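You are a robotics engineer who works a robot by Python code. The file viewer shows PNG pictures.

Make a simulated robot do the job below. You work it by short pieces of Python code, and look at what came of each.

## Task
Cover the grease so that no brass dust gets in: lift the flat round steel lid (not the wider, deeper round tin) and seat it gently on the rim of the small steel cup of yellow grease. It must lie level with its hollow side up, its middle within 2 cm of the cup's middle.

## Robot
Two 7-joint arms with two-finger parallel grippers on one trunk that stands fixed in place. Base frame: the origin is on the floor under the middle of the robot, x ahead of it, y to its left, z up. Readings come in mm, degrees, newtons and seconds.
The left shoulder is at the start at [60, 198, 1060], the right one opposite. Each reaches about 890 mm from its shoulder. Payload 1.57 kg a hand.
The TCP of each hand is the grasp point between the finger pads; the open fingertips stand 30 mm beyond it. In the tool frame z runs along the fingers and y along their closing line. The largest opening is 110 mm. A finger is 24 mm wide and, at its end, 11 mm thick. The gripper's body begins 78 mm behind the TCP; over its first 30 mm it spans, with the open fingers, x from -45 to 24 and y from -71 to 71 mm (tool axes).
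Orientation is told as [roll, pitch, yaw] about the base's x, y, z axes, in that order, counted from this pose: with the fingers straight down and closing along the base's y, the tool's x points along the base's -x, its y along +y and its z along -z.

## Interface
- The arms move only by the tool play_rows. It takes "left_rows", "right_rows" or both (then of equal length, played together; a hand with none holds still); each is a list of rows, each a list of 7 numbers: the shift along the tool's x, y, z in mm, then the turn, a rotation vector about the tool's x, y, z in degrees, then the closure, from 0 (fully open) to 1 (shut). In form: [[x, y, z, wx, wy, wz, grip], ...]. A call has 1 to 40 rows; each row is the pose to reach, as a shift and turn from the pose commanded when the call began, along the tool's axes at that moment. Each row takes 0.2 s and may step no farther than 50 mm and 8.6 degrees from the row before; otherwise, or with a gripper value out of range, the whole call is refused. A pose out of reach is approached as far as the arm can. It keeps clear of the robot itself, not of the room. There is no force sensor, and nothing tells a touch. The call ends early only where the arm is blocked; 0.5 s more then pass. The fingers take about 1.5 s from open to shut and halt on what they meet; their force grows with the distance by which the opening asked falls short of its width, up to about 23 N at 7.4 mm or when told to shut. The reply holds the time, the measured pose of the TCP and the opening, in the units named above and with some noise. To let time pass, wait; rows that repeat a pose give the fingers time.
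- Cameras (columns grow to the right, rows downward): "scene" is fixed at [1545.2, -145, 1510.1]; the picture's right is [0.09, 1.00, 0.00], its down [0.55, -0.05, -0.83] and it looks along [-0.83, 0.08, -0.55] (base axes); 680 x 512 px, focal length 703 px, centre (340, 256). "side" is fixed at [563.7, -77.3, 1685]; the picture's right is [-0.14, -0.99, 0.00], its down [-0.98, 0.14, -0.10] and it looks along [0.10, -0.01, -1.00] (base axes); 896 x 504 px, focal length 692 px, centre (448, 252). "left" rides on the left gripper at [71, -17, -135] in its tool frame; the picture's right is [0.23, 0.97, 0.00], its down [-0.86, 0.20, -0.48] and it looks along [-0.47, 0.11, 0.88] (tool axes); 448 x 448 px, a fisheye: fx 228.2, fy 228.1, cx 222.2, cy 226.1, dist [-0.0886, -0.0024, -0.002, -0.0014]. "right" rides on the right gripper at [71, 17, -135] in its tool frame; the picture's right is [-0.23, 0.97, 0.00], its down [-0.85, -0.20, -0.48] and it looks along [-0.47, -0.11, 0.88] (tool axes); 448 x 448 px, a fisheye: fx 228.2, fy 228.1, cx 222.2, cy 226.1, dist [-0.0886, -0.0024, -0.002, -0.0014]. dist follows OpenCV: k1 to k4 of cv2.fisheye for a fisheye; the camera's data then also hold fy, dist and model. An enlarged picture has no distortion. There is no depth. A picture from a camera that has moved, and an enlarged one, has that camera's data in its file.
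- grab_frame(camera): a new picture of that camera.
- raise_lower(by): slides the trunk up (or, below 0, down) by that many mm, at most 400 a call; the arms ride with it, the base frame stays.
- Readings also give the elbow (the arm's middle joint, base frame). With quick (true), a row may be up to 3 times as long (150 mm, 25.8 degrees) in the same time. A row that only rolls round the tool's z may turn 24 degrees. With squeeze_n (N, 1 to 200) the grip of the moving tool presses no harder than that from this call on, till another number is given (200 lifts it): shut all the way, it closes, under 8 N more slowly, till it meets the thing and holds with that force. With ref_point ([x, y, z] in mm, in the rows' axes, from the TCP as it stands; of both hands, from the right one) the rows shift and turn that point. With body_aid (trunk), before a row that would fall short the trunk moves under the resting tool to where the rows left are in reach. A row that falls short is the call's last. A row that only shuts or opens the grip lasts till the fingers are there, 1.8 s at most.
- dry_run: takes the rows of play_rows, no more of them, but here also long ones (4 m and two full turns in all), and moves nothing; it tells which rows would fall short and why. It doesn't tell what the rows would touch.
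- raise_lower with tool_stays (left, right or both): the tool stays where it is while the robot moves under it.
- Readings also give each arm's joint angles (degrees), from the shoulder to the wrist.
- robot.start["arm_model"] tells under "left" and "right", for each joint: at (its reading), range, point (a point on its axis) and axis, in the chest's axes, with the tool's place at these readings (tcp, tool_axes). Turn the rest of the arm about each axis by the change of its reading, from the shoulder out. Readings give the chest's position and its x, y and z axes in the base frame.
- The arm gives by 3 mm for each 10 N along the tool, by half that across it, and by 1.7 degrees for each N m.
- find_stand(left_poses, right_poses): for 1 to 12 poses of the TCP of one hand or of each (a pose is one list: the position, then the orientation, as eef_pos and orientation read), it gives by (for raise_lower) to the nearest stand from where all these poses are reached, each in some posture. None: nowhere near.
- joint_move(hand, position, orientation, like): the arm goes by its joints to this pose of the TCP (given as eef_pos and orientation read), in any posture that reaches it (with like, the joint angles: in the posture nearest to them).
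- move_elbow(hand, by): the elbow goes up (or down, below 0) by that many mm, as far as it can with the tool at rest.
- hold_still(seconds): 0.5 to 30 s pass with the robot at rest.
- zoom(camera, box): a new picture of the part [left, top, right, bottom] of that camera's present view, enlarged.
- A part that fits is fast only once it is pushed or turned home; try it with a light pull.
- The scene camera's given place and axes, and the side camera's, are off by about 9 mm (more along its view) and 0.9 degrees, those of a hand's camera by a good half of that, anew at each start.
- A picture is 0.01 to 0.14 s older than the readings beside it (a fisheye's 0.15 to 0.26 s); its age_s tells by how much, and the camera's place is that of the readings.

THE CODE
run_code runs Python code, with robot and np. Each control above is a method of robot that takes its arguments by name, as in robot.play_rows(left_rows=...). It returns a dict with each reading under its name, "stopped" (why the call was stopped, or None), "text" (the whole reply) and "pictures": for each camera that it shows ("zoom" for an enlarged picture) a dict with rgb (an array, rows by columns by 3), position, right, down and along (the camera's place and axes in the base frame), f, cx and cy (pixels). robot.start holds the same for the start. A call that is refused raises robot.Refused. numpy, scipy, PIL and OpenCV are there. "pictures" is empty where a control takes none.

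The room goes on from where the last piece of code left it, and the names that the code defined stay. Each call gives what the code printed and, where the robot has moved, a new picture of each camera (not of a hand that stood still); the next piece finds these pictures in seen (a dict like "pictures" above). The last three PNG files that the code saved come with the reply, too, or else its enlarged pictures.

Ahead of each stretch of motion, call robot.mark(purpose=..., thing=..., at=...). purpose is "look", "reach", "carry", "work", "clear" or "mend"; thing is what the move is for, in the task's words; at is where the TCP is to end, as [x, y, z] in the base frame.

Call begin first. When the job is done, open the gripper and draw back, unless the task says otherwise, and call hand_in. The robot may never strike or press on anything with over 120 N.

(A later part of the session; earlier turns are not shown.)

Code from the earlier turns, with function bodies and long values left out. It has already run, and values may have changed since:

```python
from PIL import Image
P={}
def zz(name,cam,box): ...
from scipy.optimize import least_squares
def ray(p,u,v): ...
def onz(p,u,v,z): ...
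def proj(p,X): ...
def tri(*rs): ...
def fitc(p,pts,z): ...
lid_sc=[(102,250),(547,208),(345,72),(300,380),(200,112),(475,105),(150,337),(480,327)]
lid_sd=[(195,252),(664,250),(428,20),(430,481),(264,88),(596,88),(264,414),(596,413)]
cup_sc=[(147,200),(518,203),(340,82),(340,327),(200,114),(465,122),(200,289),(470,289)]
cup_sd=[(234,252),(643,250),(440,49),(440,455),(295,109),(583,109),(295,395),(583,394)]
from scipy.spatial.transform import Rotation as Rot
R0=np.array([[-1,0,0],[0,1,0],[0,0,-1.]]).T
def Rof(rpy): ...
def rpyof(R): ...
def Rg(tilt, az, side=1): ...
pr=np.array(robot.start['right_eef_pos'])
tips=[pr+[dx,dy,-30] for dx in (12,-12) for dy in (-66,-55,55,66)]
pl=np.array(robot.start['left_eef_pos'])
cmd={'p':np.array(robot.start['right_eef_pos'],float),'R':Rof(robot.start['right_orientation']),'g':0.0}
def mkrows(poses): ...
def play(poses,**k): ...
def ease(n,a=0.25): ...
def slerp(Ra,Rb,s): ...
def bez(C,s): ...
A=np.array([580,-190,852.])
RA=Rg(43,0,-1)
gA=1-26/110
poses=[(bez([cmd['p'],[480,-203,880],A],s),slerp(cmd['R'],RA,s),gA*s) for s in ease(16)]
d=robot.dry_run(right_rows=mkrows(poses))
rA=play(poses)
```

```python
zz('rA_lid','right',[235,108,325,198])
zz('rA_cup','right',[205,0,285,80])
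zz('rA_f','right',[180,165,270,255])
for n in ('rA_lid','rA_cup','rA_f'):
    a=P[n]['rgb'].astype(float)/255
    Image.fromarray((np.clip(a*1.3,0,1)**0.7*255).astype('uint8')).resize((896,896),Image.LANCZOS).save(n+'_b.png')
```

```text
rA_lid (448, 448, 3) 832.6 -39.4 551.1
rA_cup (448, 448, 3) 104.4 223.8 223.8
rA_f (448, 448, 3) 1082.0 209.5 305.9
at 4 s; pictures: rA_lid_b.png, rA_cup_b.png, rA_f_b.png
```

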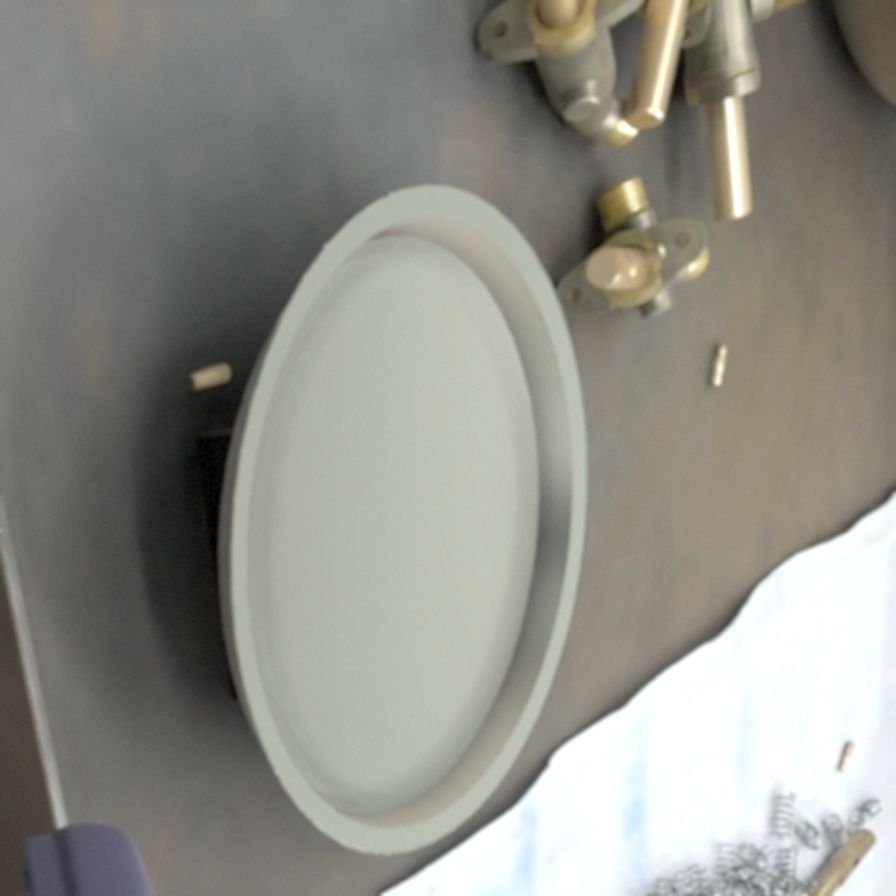

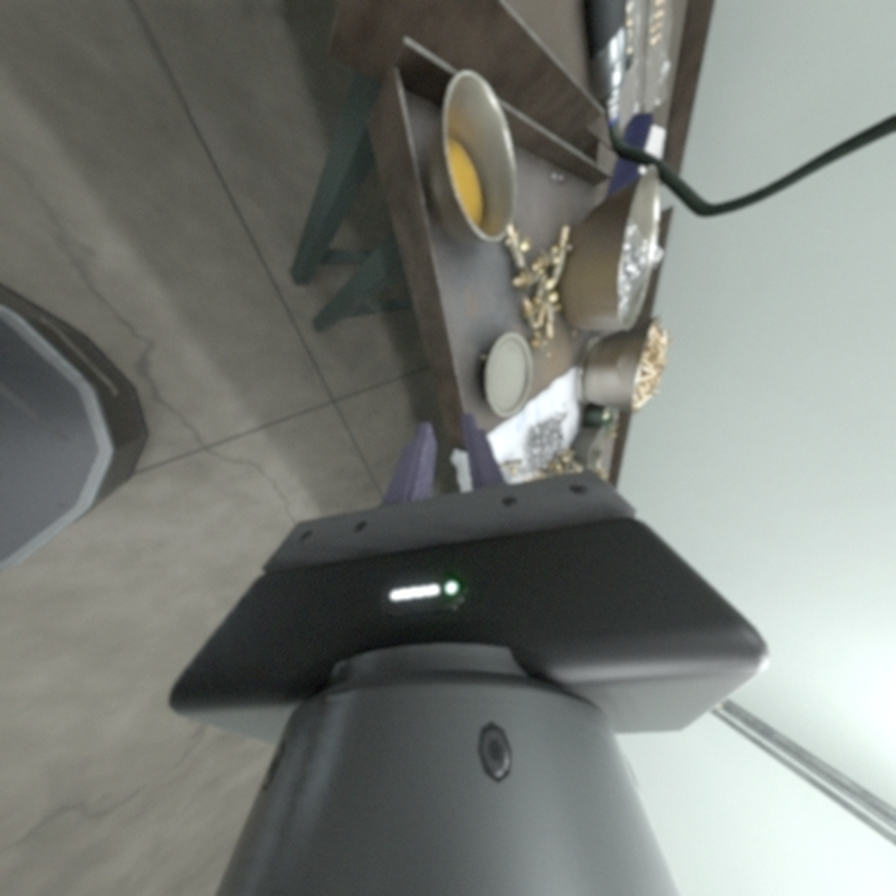

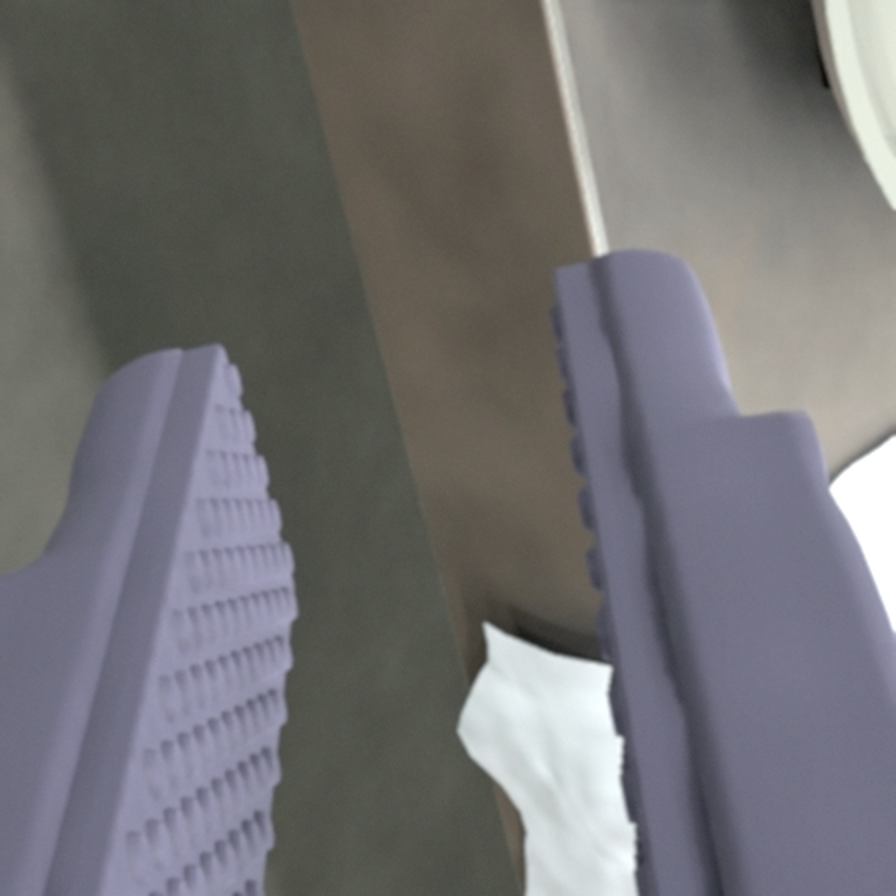

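```python
zz('scA_f','scene',[200,225,313,310])
zz('sdA_f','side',[470,235,630,325])
```

```text
scA_f (512, 680, 3) 4232.6 842.5 186.8
sdA_f (504, 896, 3) 3877.2 -123.2 95.2
at 4 s; pictures: scA_f.png, sdA_f.png
```

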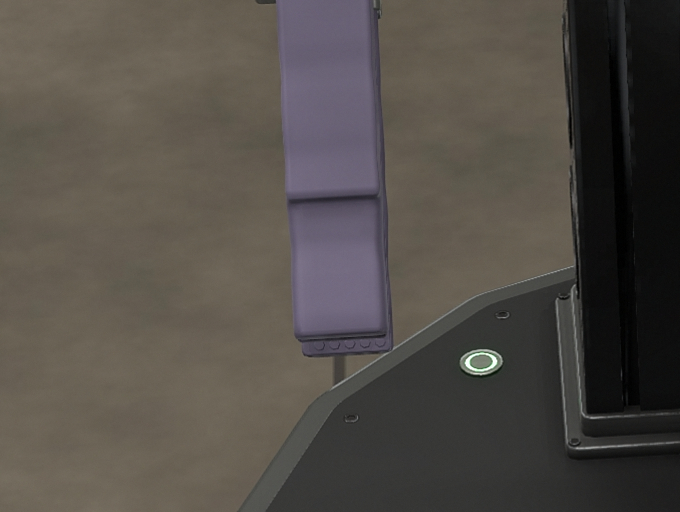

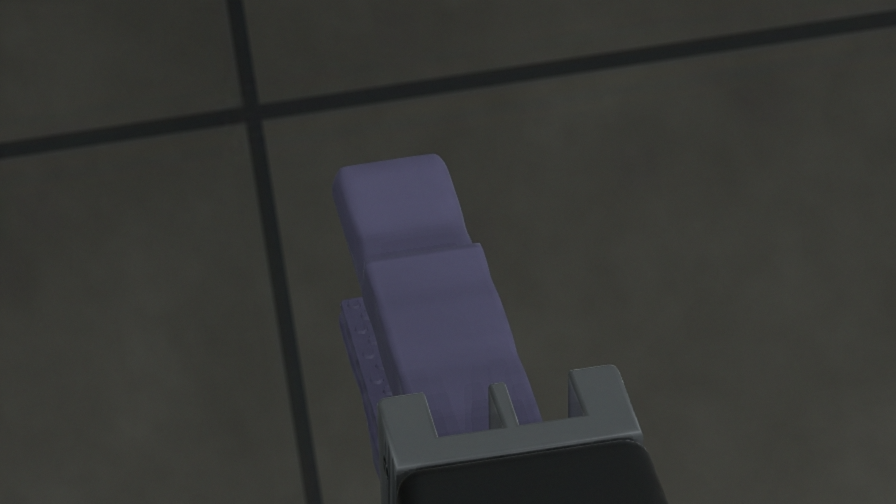

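```python
zz('rA_cup','right',[212,6,282,70])
from scipy.ndimage import map_coordinates, gaussian_filter
from PIL import ImageDraw
import cv2
def toolpose(r): return np.array(r['right_eef_pos'],float),Rof(r['right_orientation'])
TP={'r0_fa':toolpose(robot.start),'r0_fb':toolpose(robot.start)}
for n in ('rA_lid','rA_cup','rA_f'): TP[n]=toolpose(rA)
def kind(n): return 'sc' if n.startswith('sc') else 'sd' if n.startswith('sd') else 'r' if n.startswith('r') else 'l'
def cam(n,E):
    p=P[n]; e=E[kind(n)]
    M=np.stack([p['right'],p['down'],p['along']],1); U,_,Vt=np.linalg.svd(M); M=U@Vt
    q=dict(p); q['position']=np.array(p['position'])+M@e[:3]
    M2=M@Rot.from_rotvec(e[3:],degrees=True).as_matrix()
    q['right'],q['down'],q['along']=M2.T
    return q
def ellfit(pts): return cv2.fitEllipse(np.array(pts,np.float32))
def edgepts(n,pts,win=4,sig=0.8,sign=0):
    # pts: ordered polyline (pixel coordinates, continuous); refine along normals
    g=gaussian_filter(P[n]['rgb'].astype(float).mean(2),sig); pts=np.array(pts,float)
    t=np.gradient(pts,axis=0); nr=np.stack([t[:,1],-t[:,0]],1); nr/=np.linalg.norm(nr,axis=1)[:,None]
    s=np.arange(-win,win+.01,.1); out=[]
    for p,m in zip(pts,nr):
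        Q=p+s[:,None]*m-0.5
        if Q.min()<1 or Q[:,0].max()>g.shape[1]-2 or Q[:,1].max()>g.shape[0]-2: continue
        v=map_coordinates(g,[Q[:,1],Q[:,0]],order=3,prefilter=False); d=np.abs(np.gradient(v,0.1)); i=d.argmax()
        if 2<i<len(s)-3 and d[i]>3: out.append(p+s[i]*m)
    return np.array(out)
def circ(c,r,z,a0=0,a1=360,n=90):
    a=np.radians(np.linspace(a0,a1,n)); return np.stack([c[0]+r*np.cos(a),c[1]+r*np.sin(a),np.full(n,z)],1)
def show(n,curves=[],dots=[],k=2,name=None,gain=1.2):
    a=P[n]['rgb'].astype(float)/255; im=Image.fromarray((np.clip(a*gain,0,1)**0.8*255).astype('uint8'))
    im=im.resize((im.width*k,im.height*k),Image.LANCZOS); d=ImageDraw.Draw(im)
    for c in curves:
        for x,y in np.array(c)*k: d.point((x,y),fill=(255,0,0)); d.point((x+1,y),fill=(255,0,0))
    for x,y in np.array(dots).reshape(-1,2)*k: d.ellipse((x-2,y-2,x+2,y+2),outline=(0,255,0))
    im.save((name or n+'_o')+'.png')
lid_rA=np.array([(430,185),(385,855),(587,490),(231,540),(325,246),(520,235),(290,800),(520,745),(560,310),(265,350)])/2
show('rA_cup')
```

```text
rA_cup (448, 448, 3) 200.6 17.7 430.0
at 4 s; pictures: rA_cup.png, rA_cup_o.png
```

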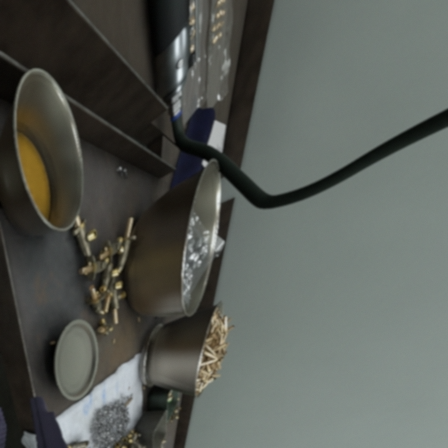

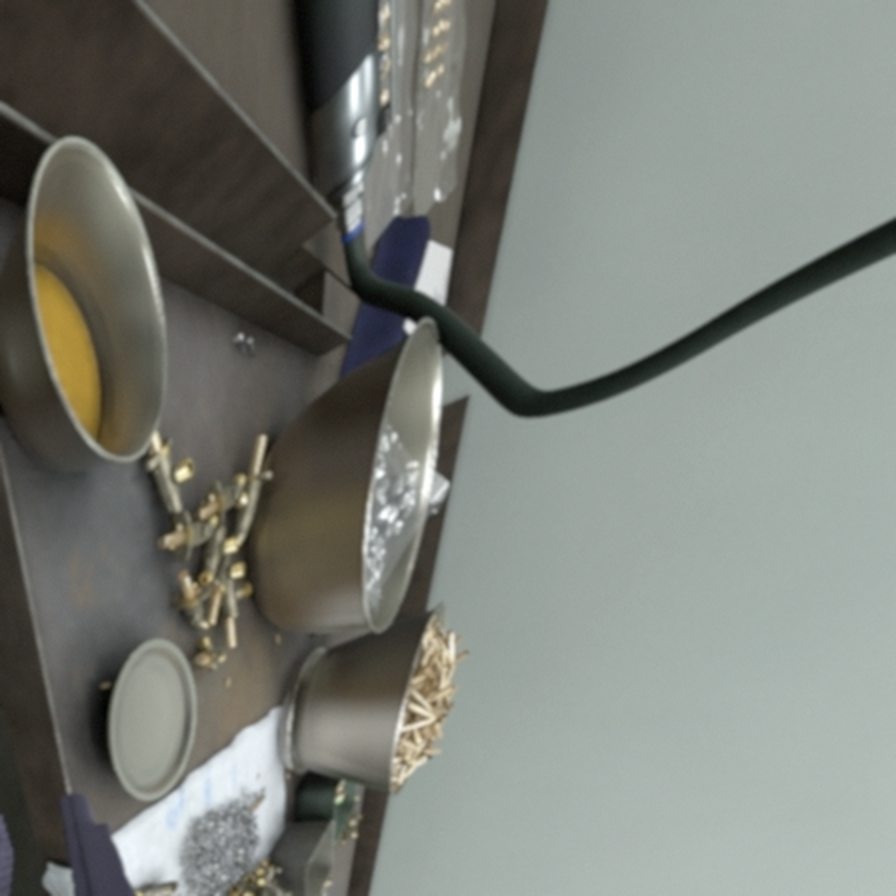

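```python
def ellpts(pts,n=80):
    (cx,cy),(a,b),th=ellfit(pts); t=np.linspace(0,2*np.pi,n); th=np.radians(th)
    x=a/2*np.cos(t); y=b/2*np.sin(t)
    return np.stack([cx+x*np.cos(th)-y*np.sin(th),cy+x*np.sin(th)+y*np.cos(th)],1)
def refine(n,pts,win=4):
    e=edgepts(n,ellpts(pts),win)
    for _ in range(3):
        c=ellpts(e,2000); dd=np.linalg.norm(e[:,None]-c[None],axis=2).min(1); e=e[dd<max(0.6,2*np.median(dd))]
    return e
cup_rA=np.array([(72,137),(26,240),(167,340),(122,462),(40,345),(75,415),(130,190),(158,425),(40,162)])/2
lid_l=np.array([(353,398),(460,310),(600,355),(685,480),(580,579),(450,540),(385,480),(380,335)])/2
OB={'lid':{},'cup':{}}
for n,pts in (('sc_lid',lid_sc),('sd_lid',lid_sd),('rA_lid',lid_rA),('l_lid',lid_l)): OB['lid'][n]=refine(n,pts,3 if n[0]=='s' else 2.5)
for n,pts in (('sc_cup',cup_sc),('sd_cup',cup_sd),('rA_cup',cup_rA)): OB['cup'][n]=refine(n,pts,3 if n[0]=='s' else 1.5)
TP['scA_f']=TP['sdA_f']=toolpose(rA); TP['sc_rf']=toolpose(robot.start)
TP['sc_lf']=TP['sd_lf']=(np.array(robot.start['left_eef_pos'],float),Rof(robot.start['left_orientation']))
# finger points: picture, sx, sy, opening, back (mm from the pad's base), pixel, sigma px
FP=[('r0_fa',1,-1,110,0,(251,189),2),('r0_fa',-1,-1,110,0,(299,308),5),('r0_fb',1,1,110,0,(120,163),2),('r0_fb',-1,1,110,0,(130,280),5),
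    ('rA_f',1,-1,26.2,0,(111,172.5),1.5),('rA_f',1,1,26.2,0,(277.5,134.5),1.5),
    ('scA_f',-1,-1,26.2,0,(303,355),3),('scA_f',1,-1,26.2,0,(392,350),3),('scA_f',-1,1,26.2,0,(298,342),3),('scA_f',1,1,26.2,0,(386,337),3),
    ('sdA_f',1,-1,26.2,0,(342,301),3),
    ('sc_rf',-1,-1,110,0,(172,466),4),('sc_rf',-1,1,110,0,(481,451),4),('sc_lf',-1,-1,110,0,(149,451),4),('sc_lf',-1,1,110,0,(506,434),4),('sc_lf',1,1,110,0,(489,405),4)]
PT=[[('sc_a',(55,433)),('sd_a',(647,74)),('rA_lid',(719/2,366/2))],[('sc_a',(159,167)),('sd_a',(585,324)),('rA_lid',(608/2,268/2))]]
def cdist(q,pts,c,r,z):
    C=proj(q,circ(c,r,z,n=361)); D=pts[:,None]-C[None,:-1]; i=np.linalg.norm(D,axis=2).argmin(1)
    t=C[(i+1)%360]-C[(i-1)%360]; t/=np.linalg.norm(t,axis=1)[:,None]; d=pts-C[i]
    return d[:,0]*t[:,1]-d[:,1]*t[:,0]
def unpack(x):
    return {'sc':x[0:6],'sd':x[6:12],'r':x[12:18],'l':x[18:24]},x[24:28],x[28:32],x[32:35]
def res(x,verbose=False):
    E,L,C,F=unpack(x); out=[]
    for k,s in (('sc',1),('sd',1),('r',.55),('l',.55)): out+= list(E[k]/(s*np.array([4,4,8,.5,.5,.5])))
    out+=[(F[0]-12)/.5,(F[1]-.7)/.4,(F[2]-30)/.5]
    for o,Q in (('lid',L),('cup',C)):
        for n,pts in OB[o].items():
            d=cdist(cam(n,E),pts,Q[:2],Q[3],Q[2]); out+=list(d/0.5*np.sqrt(8/len(d)))
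            if verbose: print(o,n,len(d),d.mean().round(2),d.std().round(2))
    for n,sx,sy,w,b,px,s in FP:
        p,R=TP[n]; X=p+R@np.array([sx*F[0],sy*(w/2+F[1]+b),F[2]]); d=proj(cam(n,E),X)[0]-px; out+=list(d/s)
        if verbose: print(n,d.round(1))
    for ob in PT:
        X,_=tri(*[ray(cam(n,E),*px) for n,px in ob])
        for n,px in ob: out+=list((proj(cam(n,E),X)[0]-px)/2.5)
        if verbose: print('pt',X.round(1),np.round(_,2))
    return np.array(out)
x0=np.r_[np.zeros(24),758,-195,799,54.8,726,-10,813,47,12,.7,30]
sol=least_squares(res,x0,loss='soft_l1',f_scale=2); res(sol.x,True)
E,L,C,F=unpack(sol.x); sd=np.sqrt(np.diag(np.linalg.inv(sol.jac.T@sol.jac)))
print({k:v.round(2) for k,v in E.items()}); print('lid',L.round(2),sd[24:28].round(2),'cup',C.round(2),sd[28:32].round(2),F.round(2))
for n in ('rA_lid','sc_lid'): show(n,[proj(cam(n,E),circ(L,L[3],L[2],n=200))],OB['lid'][n])
show('rA_cup',[proj(cam('rA_cup',E),circ(C,C[3],C[2],n=200))],OB['cup']['rA_cup'])
```

```text
lid sc_lid 72 0.17 0.41
lid sd_lid 78 -0.14 0.27
lid rA_lid 79 0.03 0.22
lid l_lid 63 0.13 0.14
cup sc_cup 51 -0.51 0.28
cup sd_cup 80 0.4 0.18
cup rA_cup 51 -0.37 0.37
r0_fa [3.7 0.7]
r0_fa [6.3 4.2]
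r0_fb [11.2  0.1]
r0_fb [11.3 12. ]
rA_f [-5.3 -1.6]
rA_f [-6.1  0.9]
scA_f [3.3 0.7]
scA_f [-3.1  0.7]
scA_f [2.1 2. ]
scA_f [-1.3  1.9]
sdA_f [-4.6 -1.8]
sc_rf [ 2.2 -1.3]
sc_rf [ 2.6 -2.3]
sc_lf [-1.1 -1.5]
sc_lf [-0.6 -1.9]
sc_lf [-3.2 -3. ]
pt [ 938.1 -200.   761.2] [0.35 0.34 0.15]
pt [ 844.4 -162.4  782.2] [0.29 0.21 0.17]
{'sc': array([ 3.39, -9.05, -2.86, -0.85,  0.13,  0.52]), 'sd': array([ 5.96,  0.75, -2.79,  0.04, -0.78,  0.17]), 'r': array([-1.46, -0.15, -0.49, -0.14,  0.1 , -0.27]), 'l': array([ 1.3 , -5.36, -8.79,  0.27, -0.16,  0.29])}
lid [ 760.12 -190.76  792.38   55.  ] [0.57 0.48 0.56 0.11] cup [728.99  -3.93 803.77  47.36] [0.65 0.51 0.61 0.1 ] [11.42  0.78 30.17]
at 4 s; pictures: rA_lid_o.png, sc_lid_o.png, rA_cup_o.png
```

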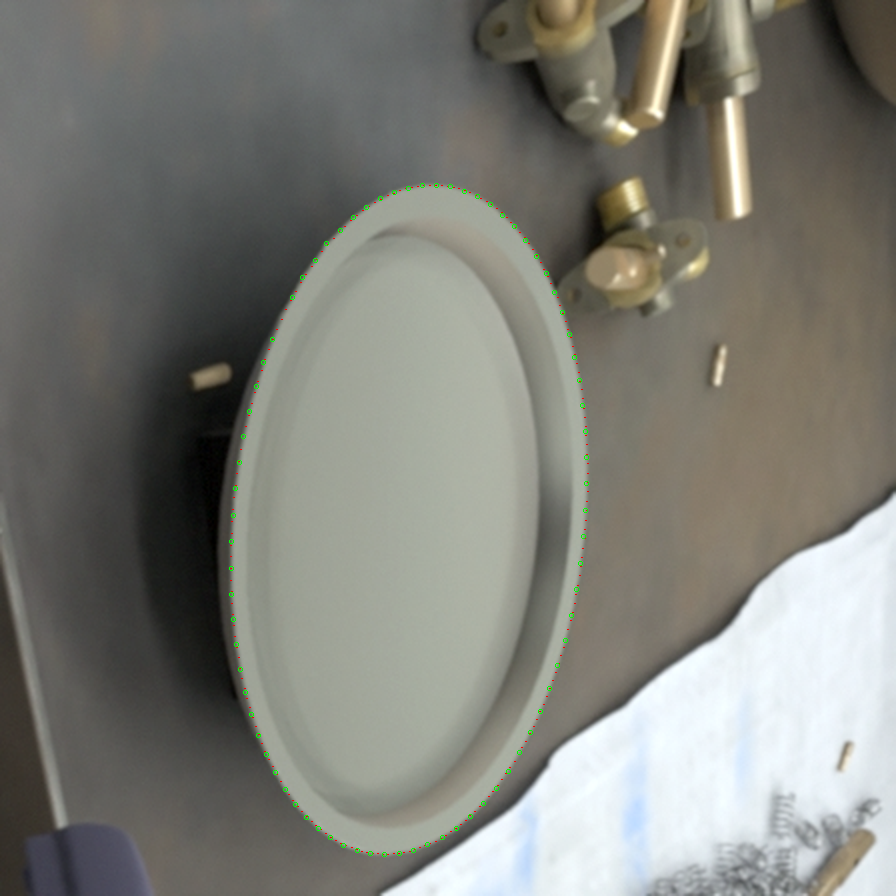

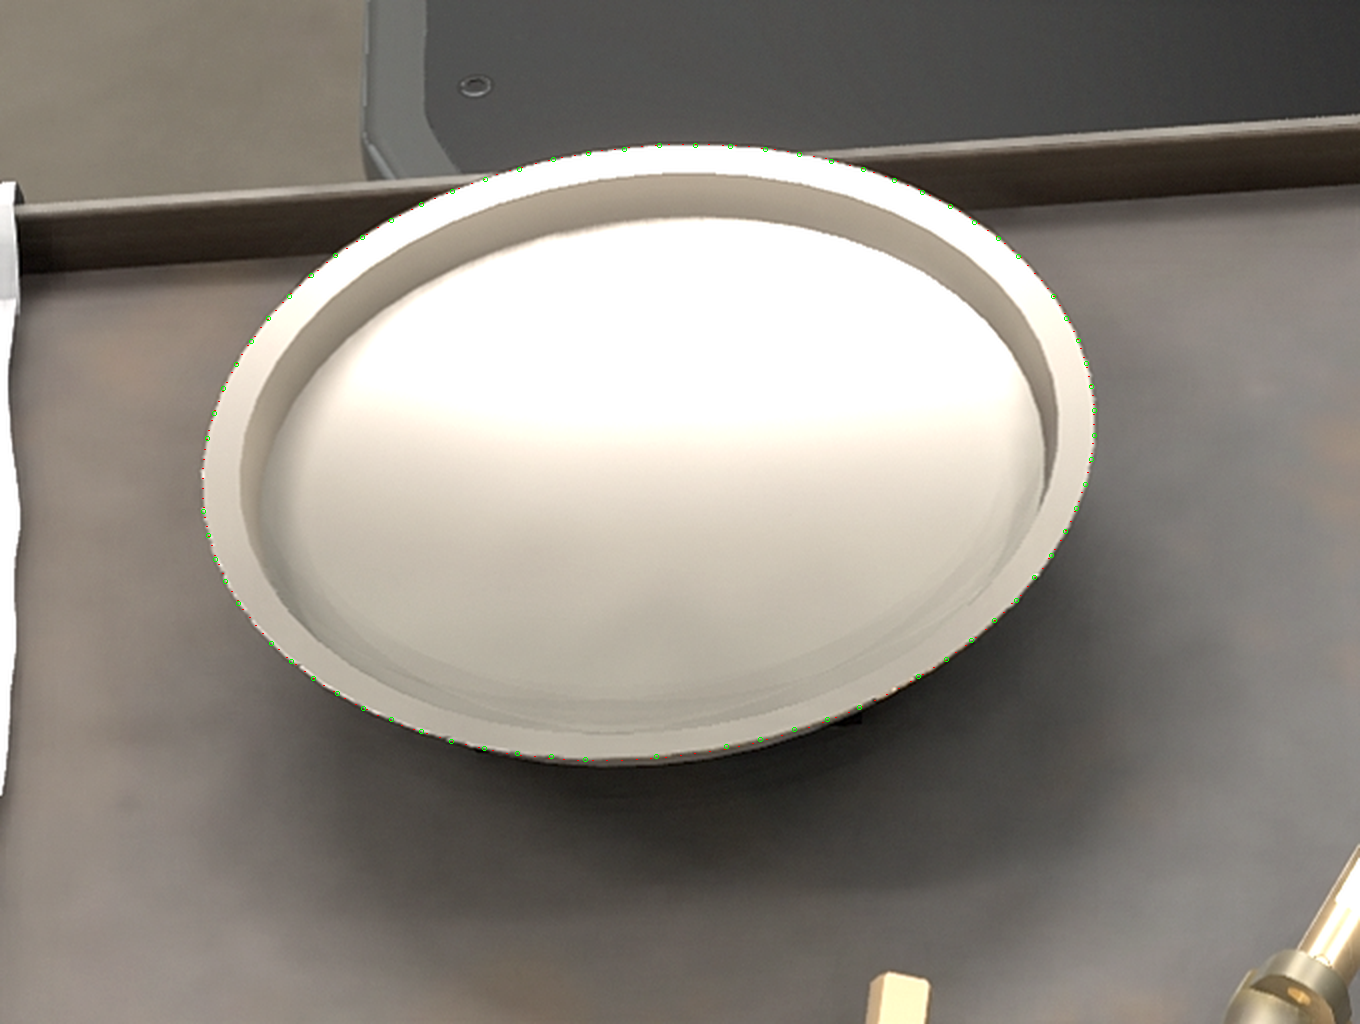

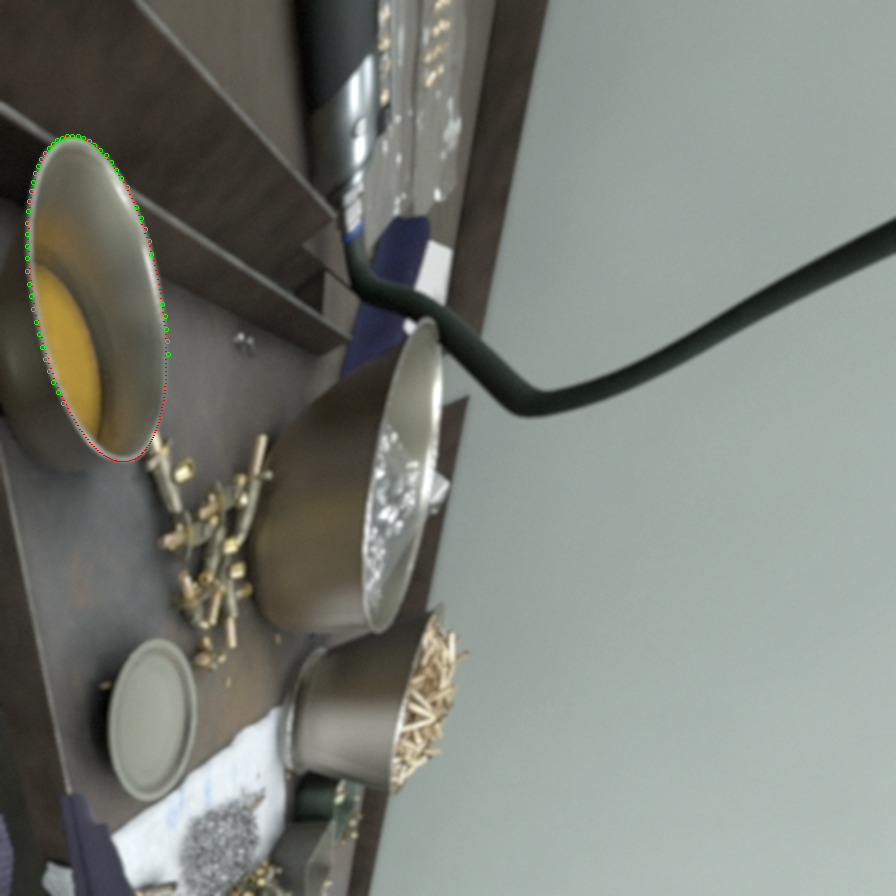

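```python
def camintool(n):
    p,R=TP[n]; q=P[n]; return (R.T@(q['position']-p)).round(2),(R.T@q['along']).round(4),(R.T@q['right']).round(4)
for n in ('r0_fa','r0_fb','rA_f','rA_lid','rA_cup'): print(n,camintool(n))
def fitring(obs,r0,z0,fixz=False):
    def f(x): return np.concatenate([cdist(cam(n,E),np.array(p,float),L[:2],x[0],L[2] if fixz else x[1]) for n,p in obs.items()])
    s=least_squares(f,[r0,z0]); return s.x[0].round(2),(s.x[1]-L[2]).round(2),s.fun.round(1)
print('flange inner',fitring({'sd_lid':[(216,252),(644.5,250),(428,40),(430,461)],'sc_lid':[(345,86.5),(120.5,240),(528.5,208),(310,366.5)]},50,792,True))
print('wall foot',fitring({'sd_lid':[(222,256),(633,256),(428,55),(430,458)],'sc_lid':[(345,108.5),(522.5,235),(450,134)],'rA_lid':[(539/2,490/2),(405/2,236/2),(500/2,315/2),(490/2,700/2)]},48,786))
# underside silhouette: tangent lines in the (r,z) plane
for n,px in (('rA_lid',(219/2,545/2)),('sc_lid',(320,383))):
    q=cam(n,E); o,d=ray(q,*px)
    print(n,[(dz,np.linalg.norm(onz(q,*px,L[2]-dz)[:2]-L[:2]).round(1)) for dz in (0,4,6,8,10,12,14)])
for dz in (8,10,12,14):
    pass
q=cam('rA_lid',E)
print('block corner',onz(q,199/2,436/2,760),onz(q,235/2,697/2,760),onz(cam('sc_lid',E),240,376,760),onz(cam('sc_lid',E),430,361,760))
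print('lip',tri(ray(cam('sc_lid',E),8,104),ray(cam('rA_f',E),300,125)))
for z in (768,772,776): print(z,onz(cam('sc_lid',E),200,94,z),onz(cam('rA_f',E),290,80,z))
a=P['rA_lid']['rgb'].astype(float)/255
Image.fromarray((np.clip(a*2.5,0,1)**0.6*255).astype('uint8')).crop((70,150,200,380)).resize((650,1150),Image.LANCZOS).save('under.png')
```

```text
r0_fa (array([  71.53,   17.03, -133.85]), array([-0.4661, -0.1096,  0.8779]), array([-0.2269,  0.9739,  0.0011]))
r0_fb (array([  71.53,   17.03, -133.85]), array([-0.4661, -0.1096,  0.8779]), array([-0.2269,  0.9739,  0.0011]))
rA_f (array([  71.22,   18.7 , -136.25]), array([-0.4654, -0.1073,  0.8786]), array([-2.256e-01,  9.742e-01, -6.000e-04]))
rA_lid (array([  71.22,   18.7 , -136.25]), array([-0.4654, -0.1073,  0.8786]), array([-2.256e-01,  9.742e-01, -6.000e-04]))
rA_cup (array([  71.22,   18.7 , -136.25]), array([-0.4654, -0.1073,  0.8786]), array([-2.256e-01,  9.742e-01, -6.000e-04]))
flange inner (np.float64(50.29), np.float64(-0.38), array([ 0.7, -0.5, -0.6, -0.1,  2.2,  0.2, -0.7, -0.6]))
wall foot (np.float64(48.54), np.float64(-6.96), array([ 0.2, -0.5, -1.1,  0.9, -0.7, -0.4,  2.1, -1.3, -0. ,  0.1,  0.9]))
rA_lid [(0, np.float64(57.9)), (4, np.float64(52.9)), (6, np.float64(50.4)), (8, np.float64(47.9)), (10, np.float64(45.4)), (12, np.float64(42.9)), (14, np.float64(40.4))]
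sc_lid [(0, np.float64(56.1)), (4, np.float64(52.1)), (6, np.float64(50.1)), (8, np.float64(48.1)), (10, np.float64(46.1)), (12, np.float64(44.1)), (14, np.float64(42.1))]
block corner [ 741.98567316 -166.75724149  760.        ] [ 741.89515637 -214.37502055  760.        ] [ 779.32867805 -214.07148255  760.        ] [ 779.04765961 -167.02056282  760.        ]
lip (array([ 691.53134043, -248.24338684,  764.53847285]), [np.float64(28.515643783663847), np.float64(28.515643783663872)])
768 [ 682.00216733 -225.31172261  768.        ] [ 683.01810164 -202.80997267  768.        ]
772 [ 686.58622925 -224.86486028  772.        ] [ 679.24156513 -201.0756132   772.        ]
776 [ 691.17029117 -224.41799795  776.        ] [ 675.46502862 -199.34125373  776.        ]
at 4 s; pictures: under.png
```

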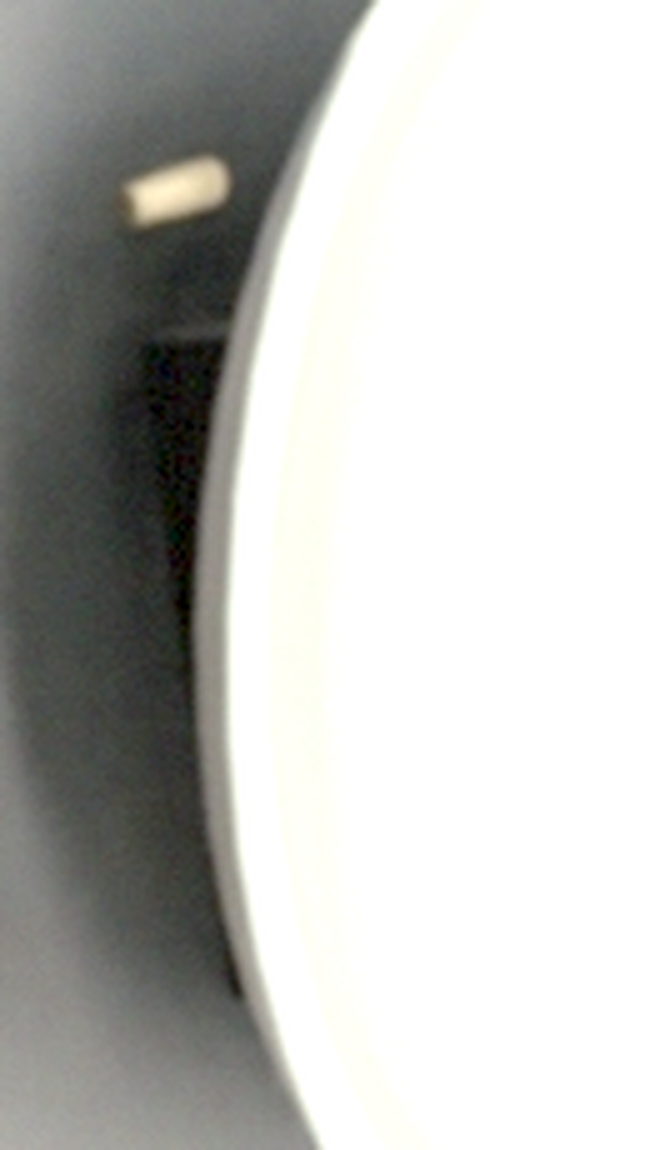

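```python
def avgzoom(name,camn,box,k=6):
    acc=[];rs=[]
    for i in range(k):
        r=robot.zoom(camera=camn,box=box); acc.append(r['pictures']['zoom']['rgb'].astype(float)); rs.append(r)
    p=dict(rs[-1]['pictures']['zoom']); p['rgb']=np.mean(acc,0)
    for key in ('position','right','down','along'): p[key]=np.mean([r['pictures']['zoom'][key] for r in rs],0)
    P[name]=p; return rs
rs=avgzoom('rA_lid2','right',[235,108,325,198])
print(rs[0].keys()); print(rs[0]['text'])
for r in rs: print(r['pictures']['zoom']['position'],r['pictures']['zoom']['along'],r.get('right_eef_pos'))
avgzoom('sd_lid2','side',[440,115,600,205]); avgzoom('sc_lid2','scene',[205,330,318,415])
def hp(n,k=2,s=6,g=12):
    a=P[n]['rgb'].astype(float).mean(2); h=gaussian_filter(a,1)-gaussian_filter(a,s)
    im=Image.fromarray(np.clip(128+g*h,0,255).astype('uint8')); im.resize((im.width*k,im.height*k),Image.LANCZOS).save(n+'_hp.png')
hp('rA_lid2',2,3,40); hp('sd_lid2',1,4,40); hp('sc_lid2',2,3,40)
```

```text
dict_keys(['stopped', 'text', '3.65 times; it has an f, cx and cy of its own', 'pictures'])
3.65 times; it has an f, cx and cy of its own
[ 499.8 -118.8  964. ] [ 0.5191 -0.4672 -0.7158] None
[ 499.8 -118.8  964. ] [ 0.5191 -0.4672 -0.7158] None
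[ 499.8 -118.8  964. ] [ 0.5191 -0.4672 -0.7158] None
[ 499.8 -118.8  964. ] [ 0.5191 -0.4672 -0.7158] None
[ 499.8 -118.8  964. ] [ 0.5191 -0.4672 -0.7158] None
[ 499.8 -118.8  964. ] [ 0.5191 -0.4672 -0.7158] None
at 4 s; pictures: rA_lid2_hp.png, sd_lid2_hp.png, sc_lid2_hp.png
```

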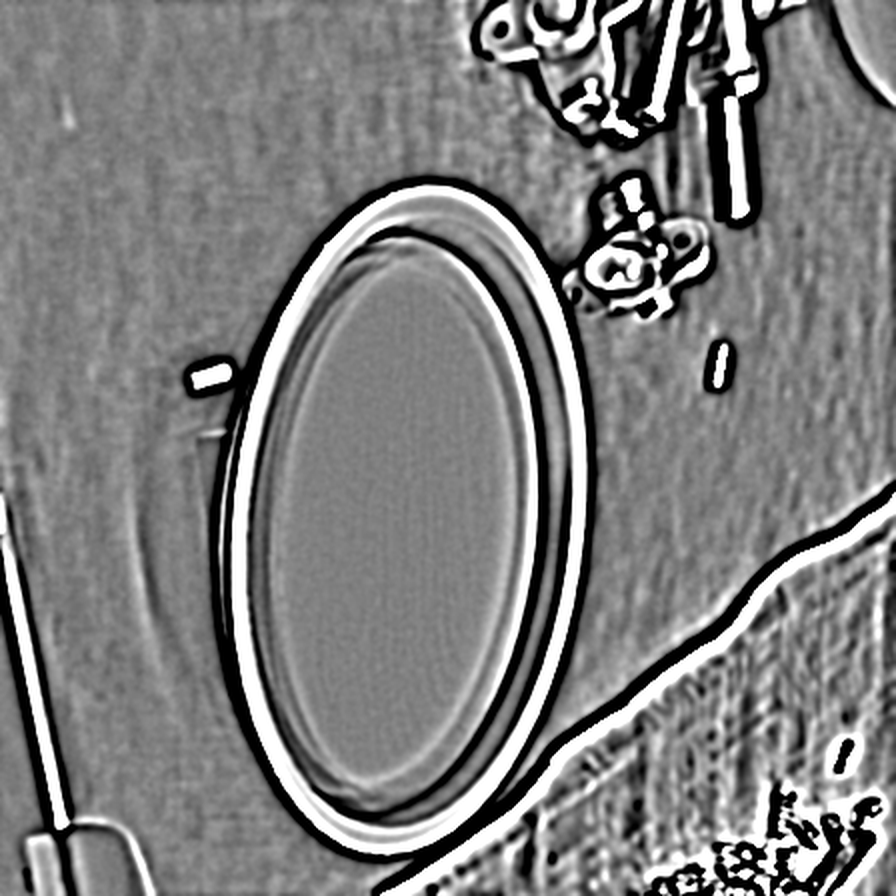

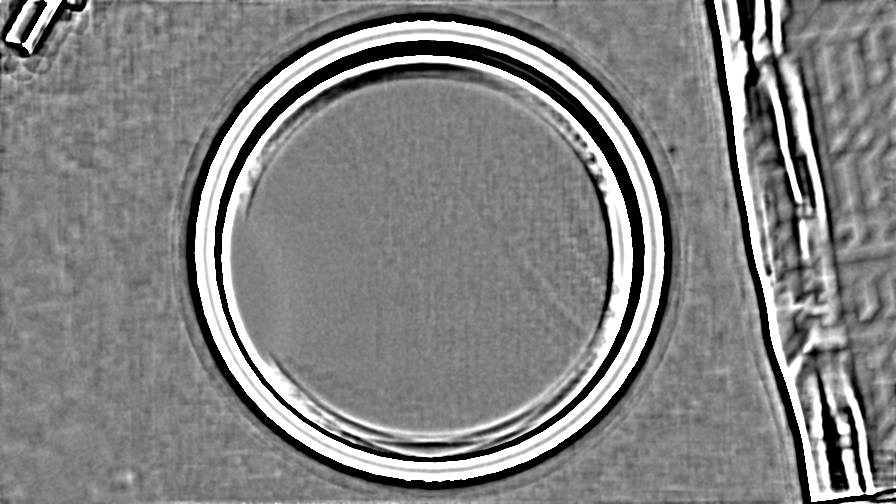

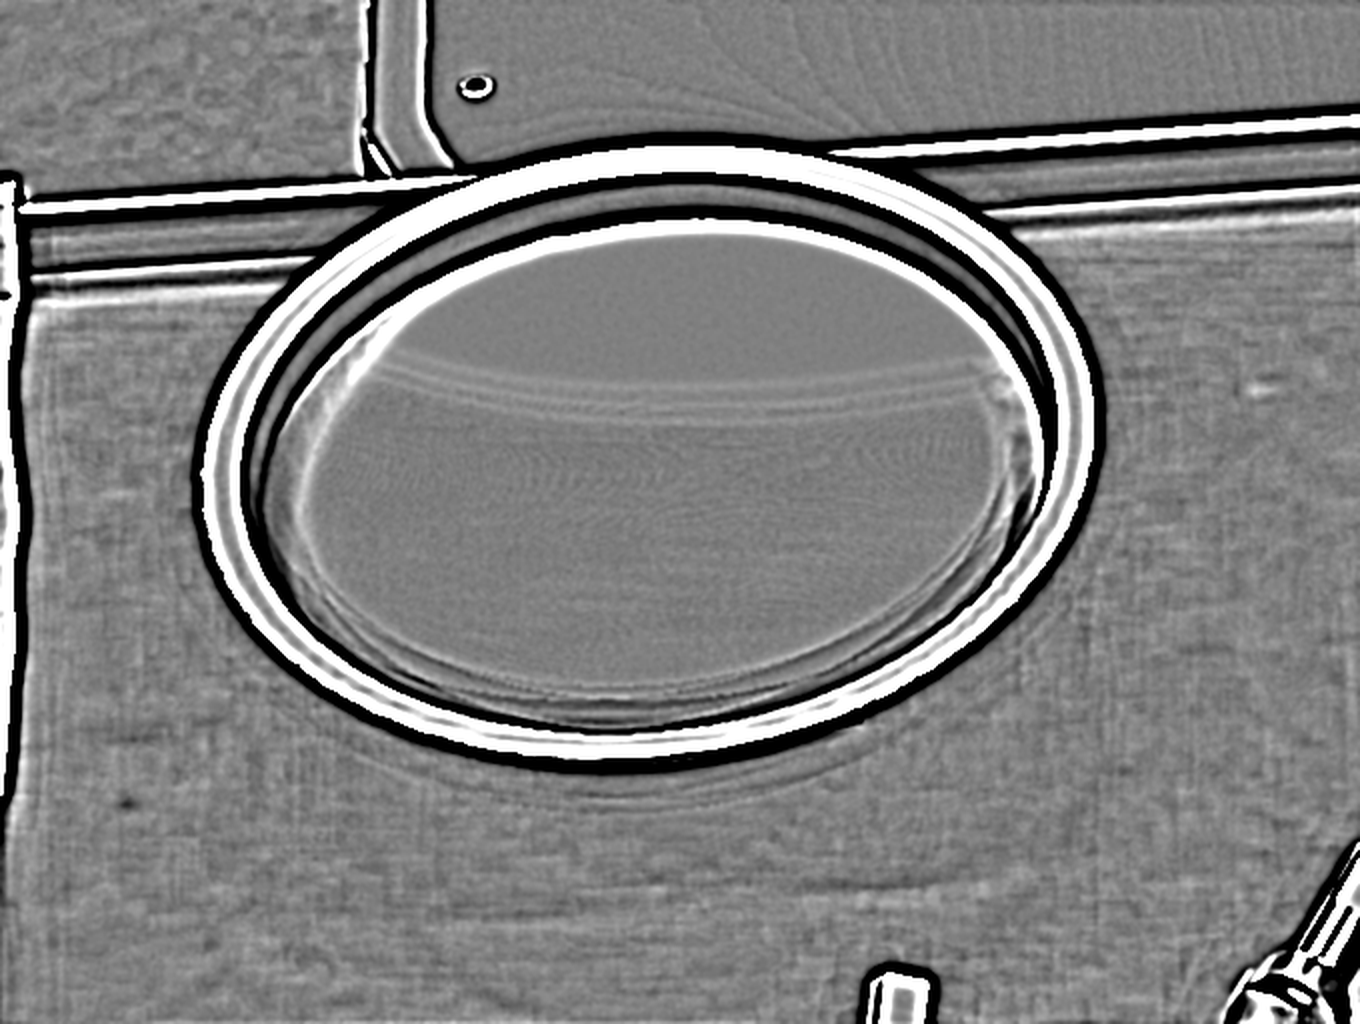

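```python
print('floor ring',fitring({'sd_lid':[(428,78),(428,434),(252,200)],'sc_lid':[(151,250),(499,225),(310,345)],'rA_lid':[(136,260),(256.5,250),(202.5,131),(184,389)]},43,784))
print(rA['pictures'].keys() , {k:v for k,v in seen['right'].items() if k!='rgb'} if 'right' in seen else None)
# model: true tool pose per stop = unknown; hand camera = tool pose * mount
def Mof(p):
    M=np.stack([p['right'],p['down'],p['along']],1); U,_,Vt=np.linalg.svd(M); return U@Vt
Mn=Rot.from_matrix([TP['r0_fa'][1].T@Mof(P['r0_fa']),TP['rA_f'][1].T@Mof(P['rA_f'])]).mean().as_matrix(); cn=np.array([71,17,-135.])
STOP={'0':dict(read=toolpose(robot.start),pic='r0_fa'),'A':dict(read=toolpose(rA),pic='rA_f')}
def stopof(n):
    if n=='sc_rf': return '0'
    if n[0]=='r': return n[1]
    if n[:2] in('sc','sd') and n[2]!='_': return n[2]
def prior(s):
    p,R=STOP[s]['read']; q=P[STOP[s]['pic']]; R2=Mof(q)@Mn.T; Rm=slerp(R,R2,.5); p2=q['position']-Rm@cn
    return p,p2,Rm
for s in STOP: print(s,prior(s)[0],prior(s)[1].round(1),rpyof(prior(s)[2]).round(2))
class Fit:
    def __init__(s,x):
        s.E,s.L,s.C,s.F=unpack(x); s.T={}
        for i,k in enumerate(STOP):
            p,p2,R=prior(k); d=x[35+6*i:41+6*i]; s.T[k]=((p+p2)/2+d[:3],R@Rot.from_rotvec(d[3:],degrees=True).as_matrix())
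    def tool(s,n): return s.T[stopof(n)] if stopof(n) else TP[n]
    def cam(s,n):
        if n[0]!='r': return cam(n,s.E)
        p,R=s.T[n[1]]; e=s.E['r']; q=dict(P[n]); q['position']=p+R@(cn+Mn@e[:3])
        q['right'],q['down'],q['along']=(R@Mn@Rot.from_rotvec(e[3:],degrees=True).as_matrix()).T; return q
def res2(x,verbose=False):
    f=Fit(x); out=[]
    for k,s in (('sc',1),('sd',1),('r',.55),('l',.6)): out+= list(f.E[k]/(s*np.array([4,4,8,.5,.5,.5])))
    out+=[(f.F[0]-12)/.5,(f.F[1]-.7)/.4,(f.F[2]-30)/.5]
    out+=list((x[35:].reshape(-1,6)/np.array([.6,.6,.6,.1,.1,.1])).ravel())
    for o,Q in (('lid',f.L),('cup',f.C)):
        for n,pts in OB[o].items():
            d=cdist(f.cam(n),pts,Q[:2],Q[3],Q[2]); out+=list(d/(0.5 if o=='lid' else 1.0)*np.sqrt(8/len(d)))
            if verbose: print(o,n,len(d),d.mean().round(2),d.std().round(2))
    for n,sx,sy,w,b,px,s in FP:
        p,R=f.tool(n); X=p+R@np.array([sx*f.F[0],sy*(w/2+f.F[1]+b),f.F[2]]); d=proj(f.cam(n),X)[0]-px; out+=list(d/s)
        if verbose: print(n,d.round(1))
    for ob in PT:
        X,_=tri(*[ray(f.cam(n),*px) for n,px in ob])
        for n,px in ob: out+=list((proj(f.cam(n),X)[0]-px)/2.5)
    return np.array(out)
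def solve(x):
    x=np.r_[x,np.zeros(35+6*len(STOP)-len(x))]
    s=least_squares(res2,x,loss='soft_l1',f_scale=2); res2(s.x,True); f=Fit(s.x)
    print({k:v.round(2) for k,v in f.E.items()}); print('lid',f.L.round(2),'cup',f.C.round(2),f.F.round(2)); print({k:(p.round(1),rpyof(R).round(2)) for k,(p,R) in f.T.items()})
    return s.x,f
X,fit=solve(sol.x)
```

```text
floor ring (np.float64(42.59), np.float64(-3.33), array([ 1.7, -2.9, -3.5, -2.1, -1.6,  7.8,  3.8, 12.4, -5.6,  2.2]))
dict_keys([]) {'position': array([ 499.8, -118.8,  964. ]), 'right': array([ 0.7113, -0.2281,  0.6648]), 'down': array([-0.4739, -0.8542,  0.214 ]), 'along': array([ 0.5191, -0.4672, -0.7158]), 'f': 228.2, 'cx': 222.2, 'cy': 226.1, 'fy': 228.1, 'dist': array([-0.0886, -0.0024, -0.002 , -0.0014]), 'model': 'fisheye', 'age_s': 0.18}
0 [ 408.3 -215.9  979. ] [ 407.8 -216.   977.9] [ 0.07  0.09 -0.02]
A [ 578.8 -190.3  851.6] [ 579.3 -190.1  853.7] [ 43.03  -0.   -90.18]
lid sc_lid 72 0.04 0.28
lid sd_lid 78 -0.04 0.2
lid rA_lid 79 -0.02 0.18
lid l_lid 63 0.11 0.13
cup sc_cup 51 -0.85 0.42
cup sd_cup 80 0.67 0.19
cup rA_cup 51 -0.47 0.35
r0_fa [-1.  -1.2]
r0_fa [2.2 2.5]
r0_fb [ 0.9 -2.3]
r0_fb [1.9 9.7]
rA_f [-0.2 -0. ]
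rA_f [-0.6  1.9]
scA_f [ 2.4 -0.2]
scA_f [-3.1 -0.2]
scA_f [1.3 0.7]
scA_f [-1.1  0.6]
sdA_f [-2.4 -2.5]
sc_rf [1.2 0.7]
sc_rf [1.8 0.1]
sc_lf [-0.  -0.8]
sc_lf [ 0.6 -0.9]
sc_lf [-2.2 -2. ]
{'sc': array([ 2.15, -5.38, -1.19, -0.65,  0.19,  0.49]), 'sd': array([ 1.17,  0.65, -0.65,  0.05, -0.49,  0.25]), 'r': array([-0.67, -0.5 , -1.1 , -0.11,  0.1 , -0.11]), 'l': array([ 1.17, -5.11, -8.36,  0.26, -0.18,  0.3 ])}
lid [ 760.09 -190.53  792.77   54.92] cup [729.15  -4.13 804.47  47.23] [11.51  0.76 30.16]
{'0': (array([ 408. , -216.1,  978.5]), array([ 0.07,  0.09, -0.02])), 'A': (array([ 579.2, -190.1,  852.8]), array([ 4.303e+01, -4.000e-02, -9.017e+01]))}
at 4 s; pictures: none, as the robot has not moved
```

```python
L,C=fit.L,fit.C
zf=RA[:,2]; nf=RA[:,1]; print(zf,nf)
s_ins=7.6
tip=np.array([L[0]-48.97,L[1],L[2]])+s_ins*zf-2.35*nf
G=tip-30.2*zf; print(tip,G)
poses=[(bez([cmd['p'],cmd['p']+[45,0,0],G-50*zf,G],s),RA,gA) for s in ease(10,0.35)]
print(np.array([p for p,_,_ in poses]).round(1))
robot.mark(purpose='reach',thing='flat round steel lid',at=[float(x) for x in G])
rB=play(poses)
zz('rB_lid','right',[195,105,375,285])
zz('rB_f','right',[180,155,280,255])
zz('scB_f','scene',[205,315,318,400])
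zz('sdB_f','side',[440,140,600,230])
show('rB_lid'); show('rB_f'); show('scB_f',k=1)
```

```text
[ 6.81998360e-01 -5.55111512e-17 -7.31353702e-01] [7.31353702e-01 2.22044605e-16 6.81998360e-01]
[ 714.5795227  -190.5276235   785.60766037] [ 693.98317223 -190.5276235   807.69454215]
[[ 583.  -190.   852. ]
 [ 591.6 -190.   851.8]
 [ 605.6 -190.1  850.9]
 [ 623.5 -190.1  848.3]
 [ 641.1 -190.3  843.6]
 [ 657.9 -190.4  836.2]
 [ 673.6 -190.5  826.2]
 [ 685.  -190.5  816.7]
 [ 691.7 -190.5  810.1]
 [ 694.  -190.5  807.7]]
time_s: 6.6
left_eef_pos: [508.6, 137.1, 1081.2]
left_orientation: [0.1, 0.2, 0.0]
left_gripper_width: 109.8
left_joint angles: [-42.8, 22.1, -32.0, 85.2, -8.2, 80.3, 14.0]
left_elbow: [179.7, 212.5, 1342.8]
right_eef_pos: [693.8, -189.8, 807.9]
right_orientation: [43.0, 0.0, -90.1]
right_gripper_width: 26.3
right_joint angles: [-22.3, 51.7, -31.1, 99.5, -10.2, -9.5, 103.9]
right_elbow: [307.5, -180.4, 1244.2]
right joints allow a turn about the tool's z of: [230.0, -360.0]
trunk travel left (down, up): [-508.0, 82.0]
chest position: [0.9, -1.1, 1060.2]
chest axes: [[1.0, 0.0, -0.0021], [0.0, 1.0, 0.0], [0.0021, 0.0, 1.0]]
cmd [ 694.  -190.5  807.7] [ 43.  -0. -90.]
rB_lid (448, 448, 3) 377.6 51.8 316.6
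rB_f (448, 448, 3) 956.7 187.1 321.5
scB_f (512, 680, 3) 4232.6 812.4 -354.8
sdB_f (504, 896, 3) 3877.2 44.8 627.2
at 7 s; pictures: scene, right, side, rB_lid_o.png, rB_f_o.png, scB_f_o.png
```

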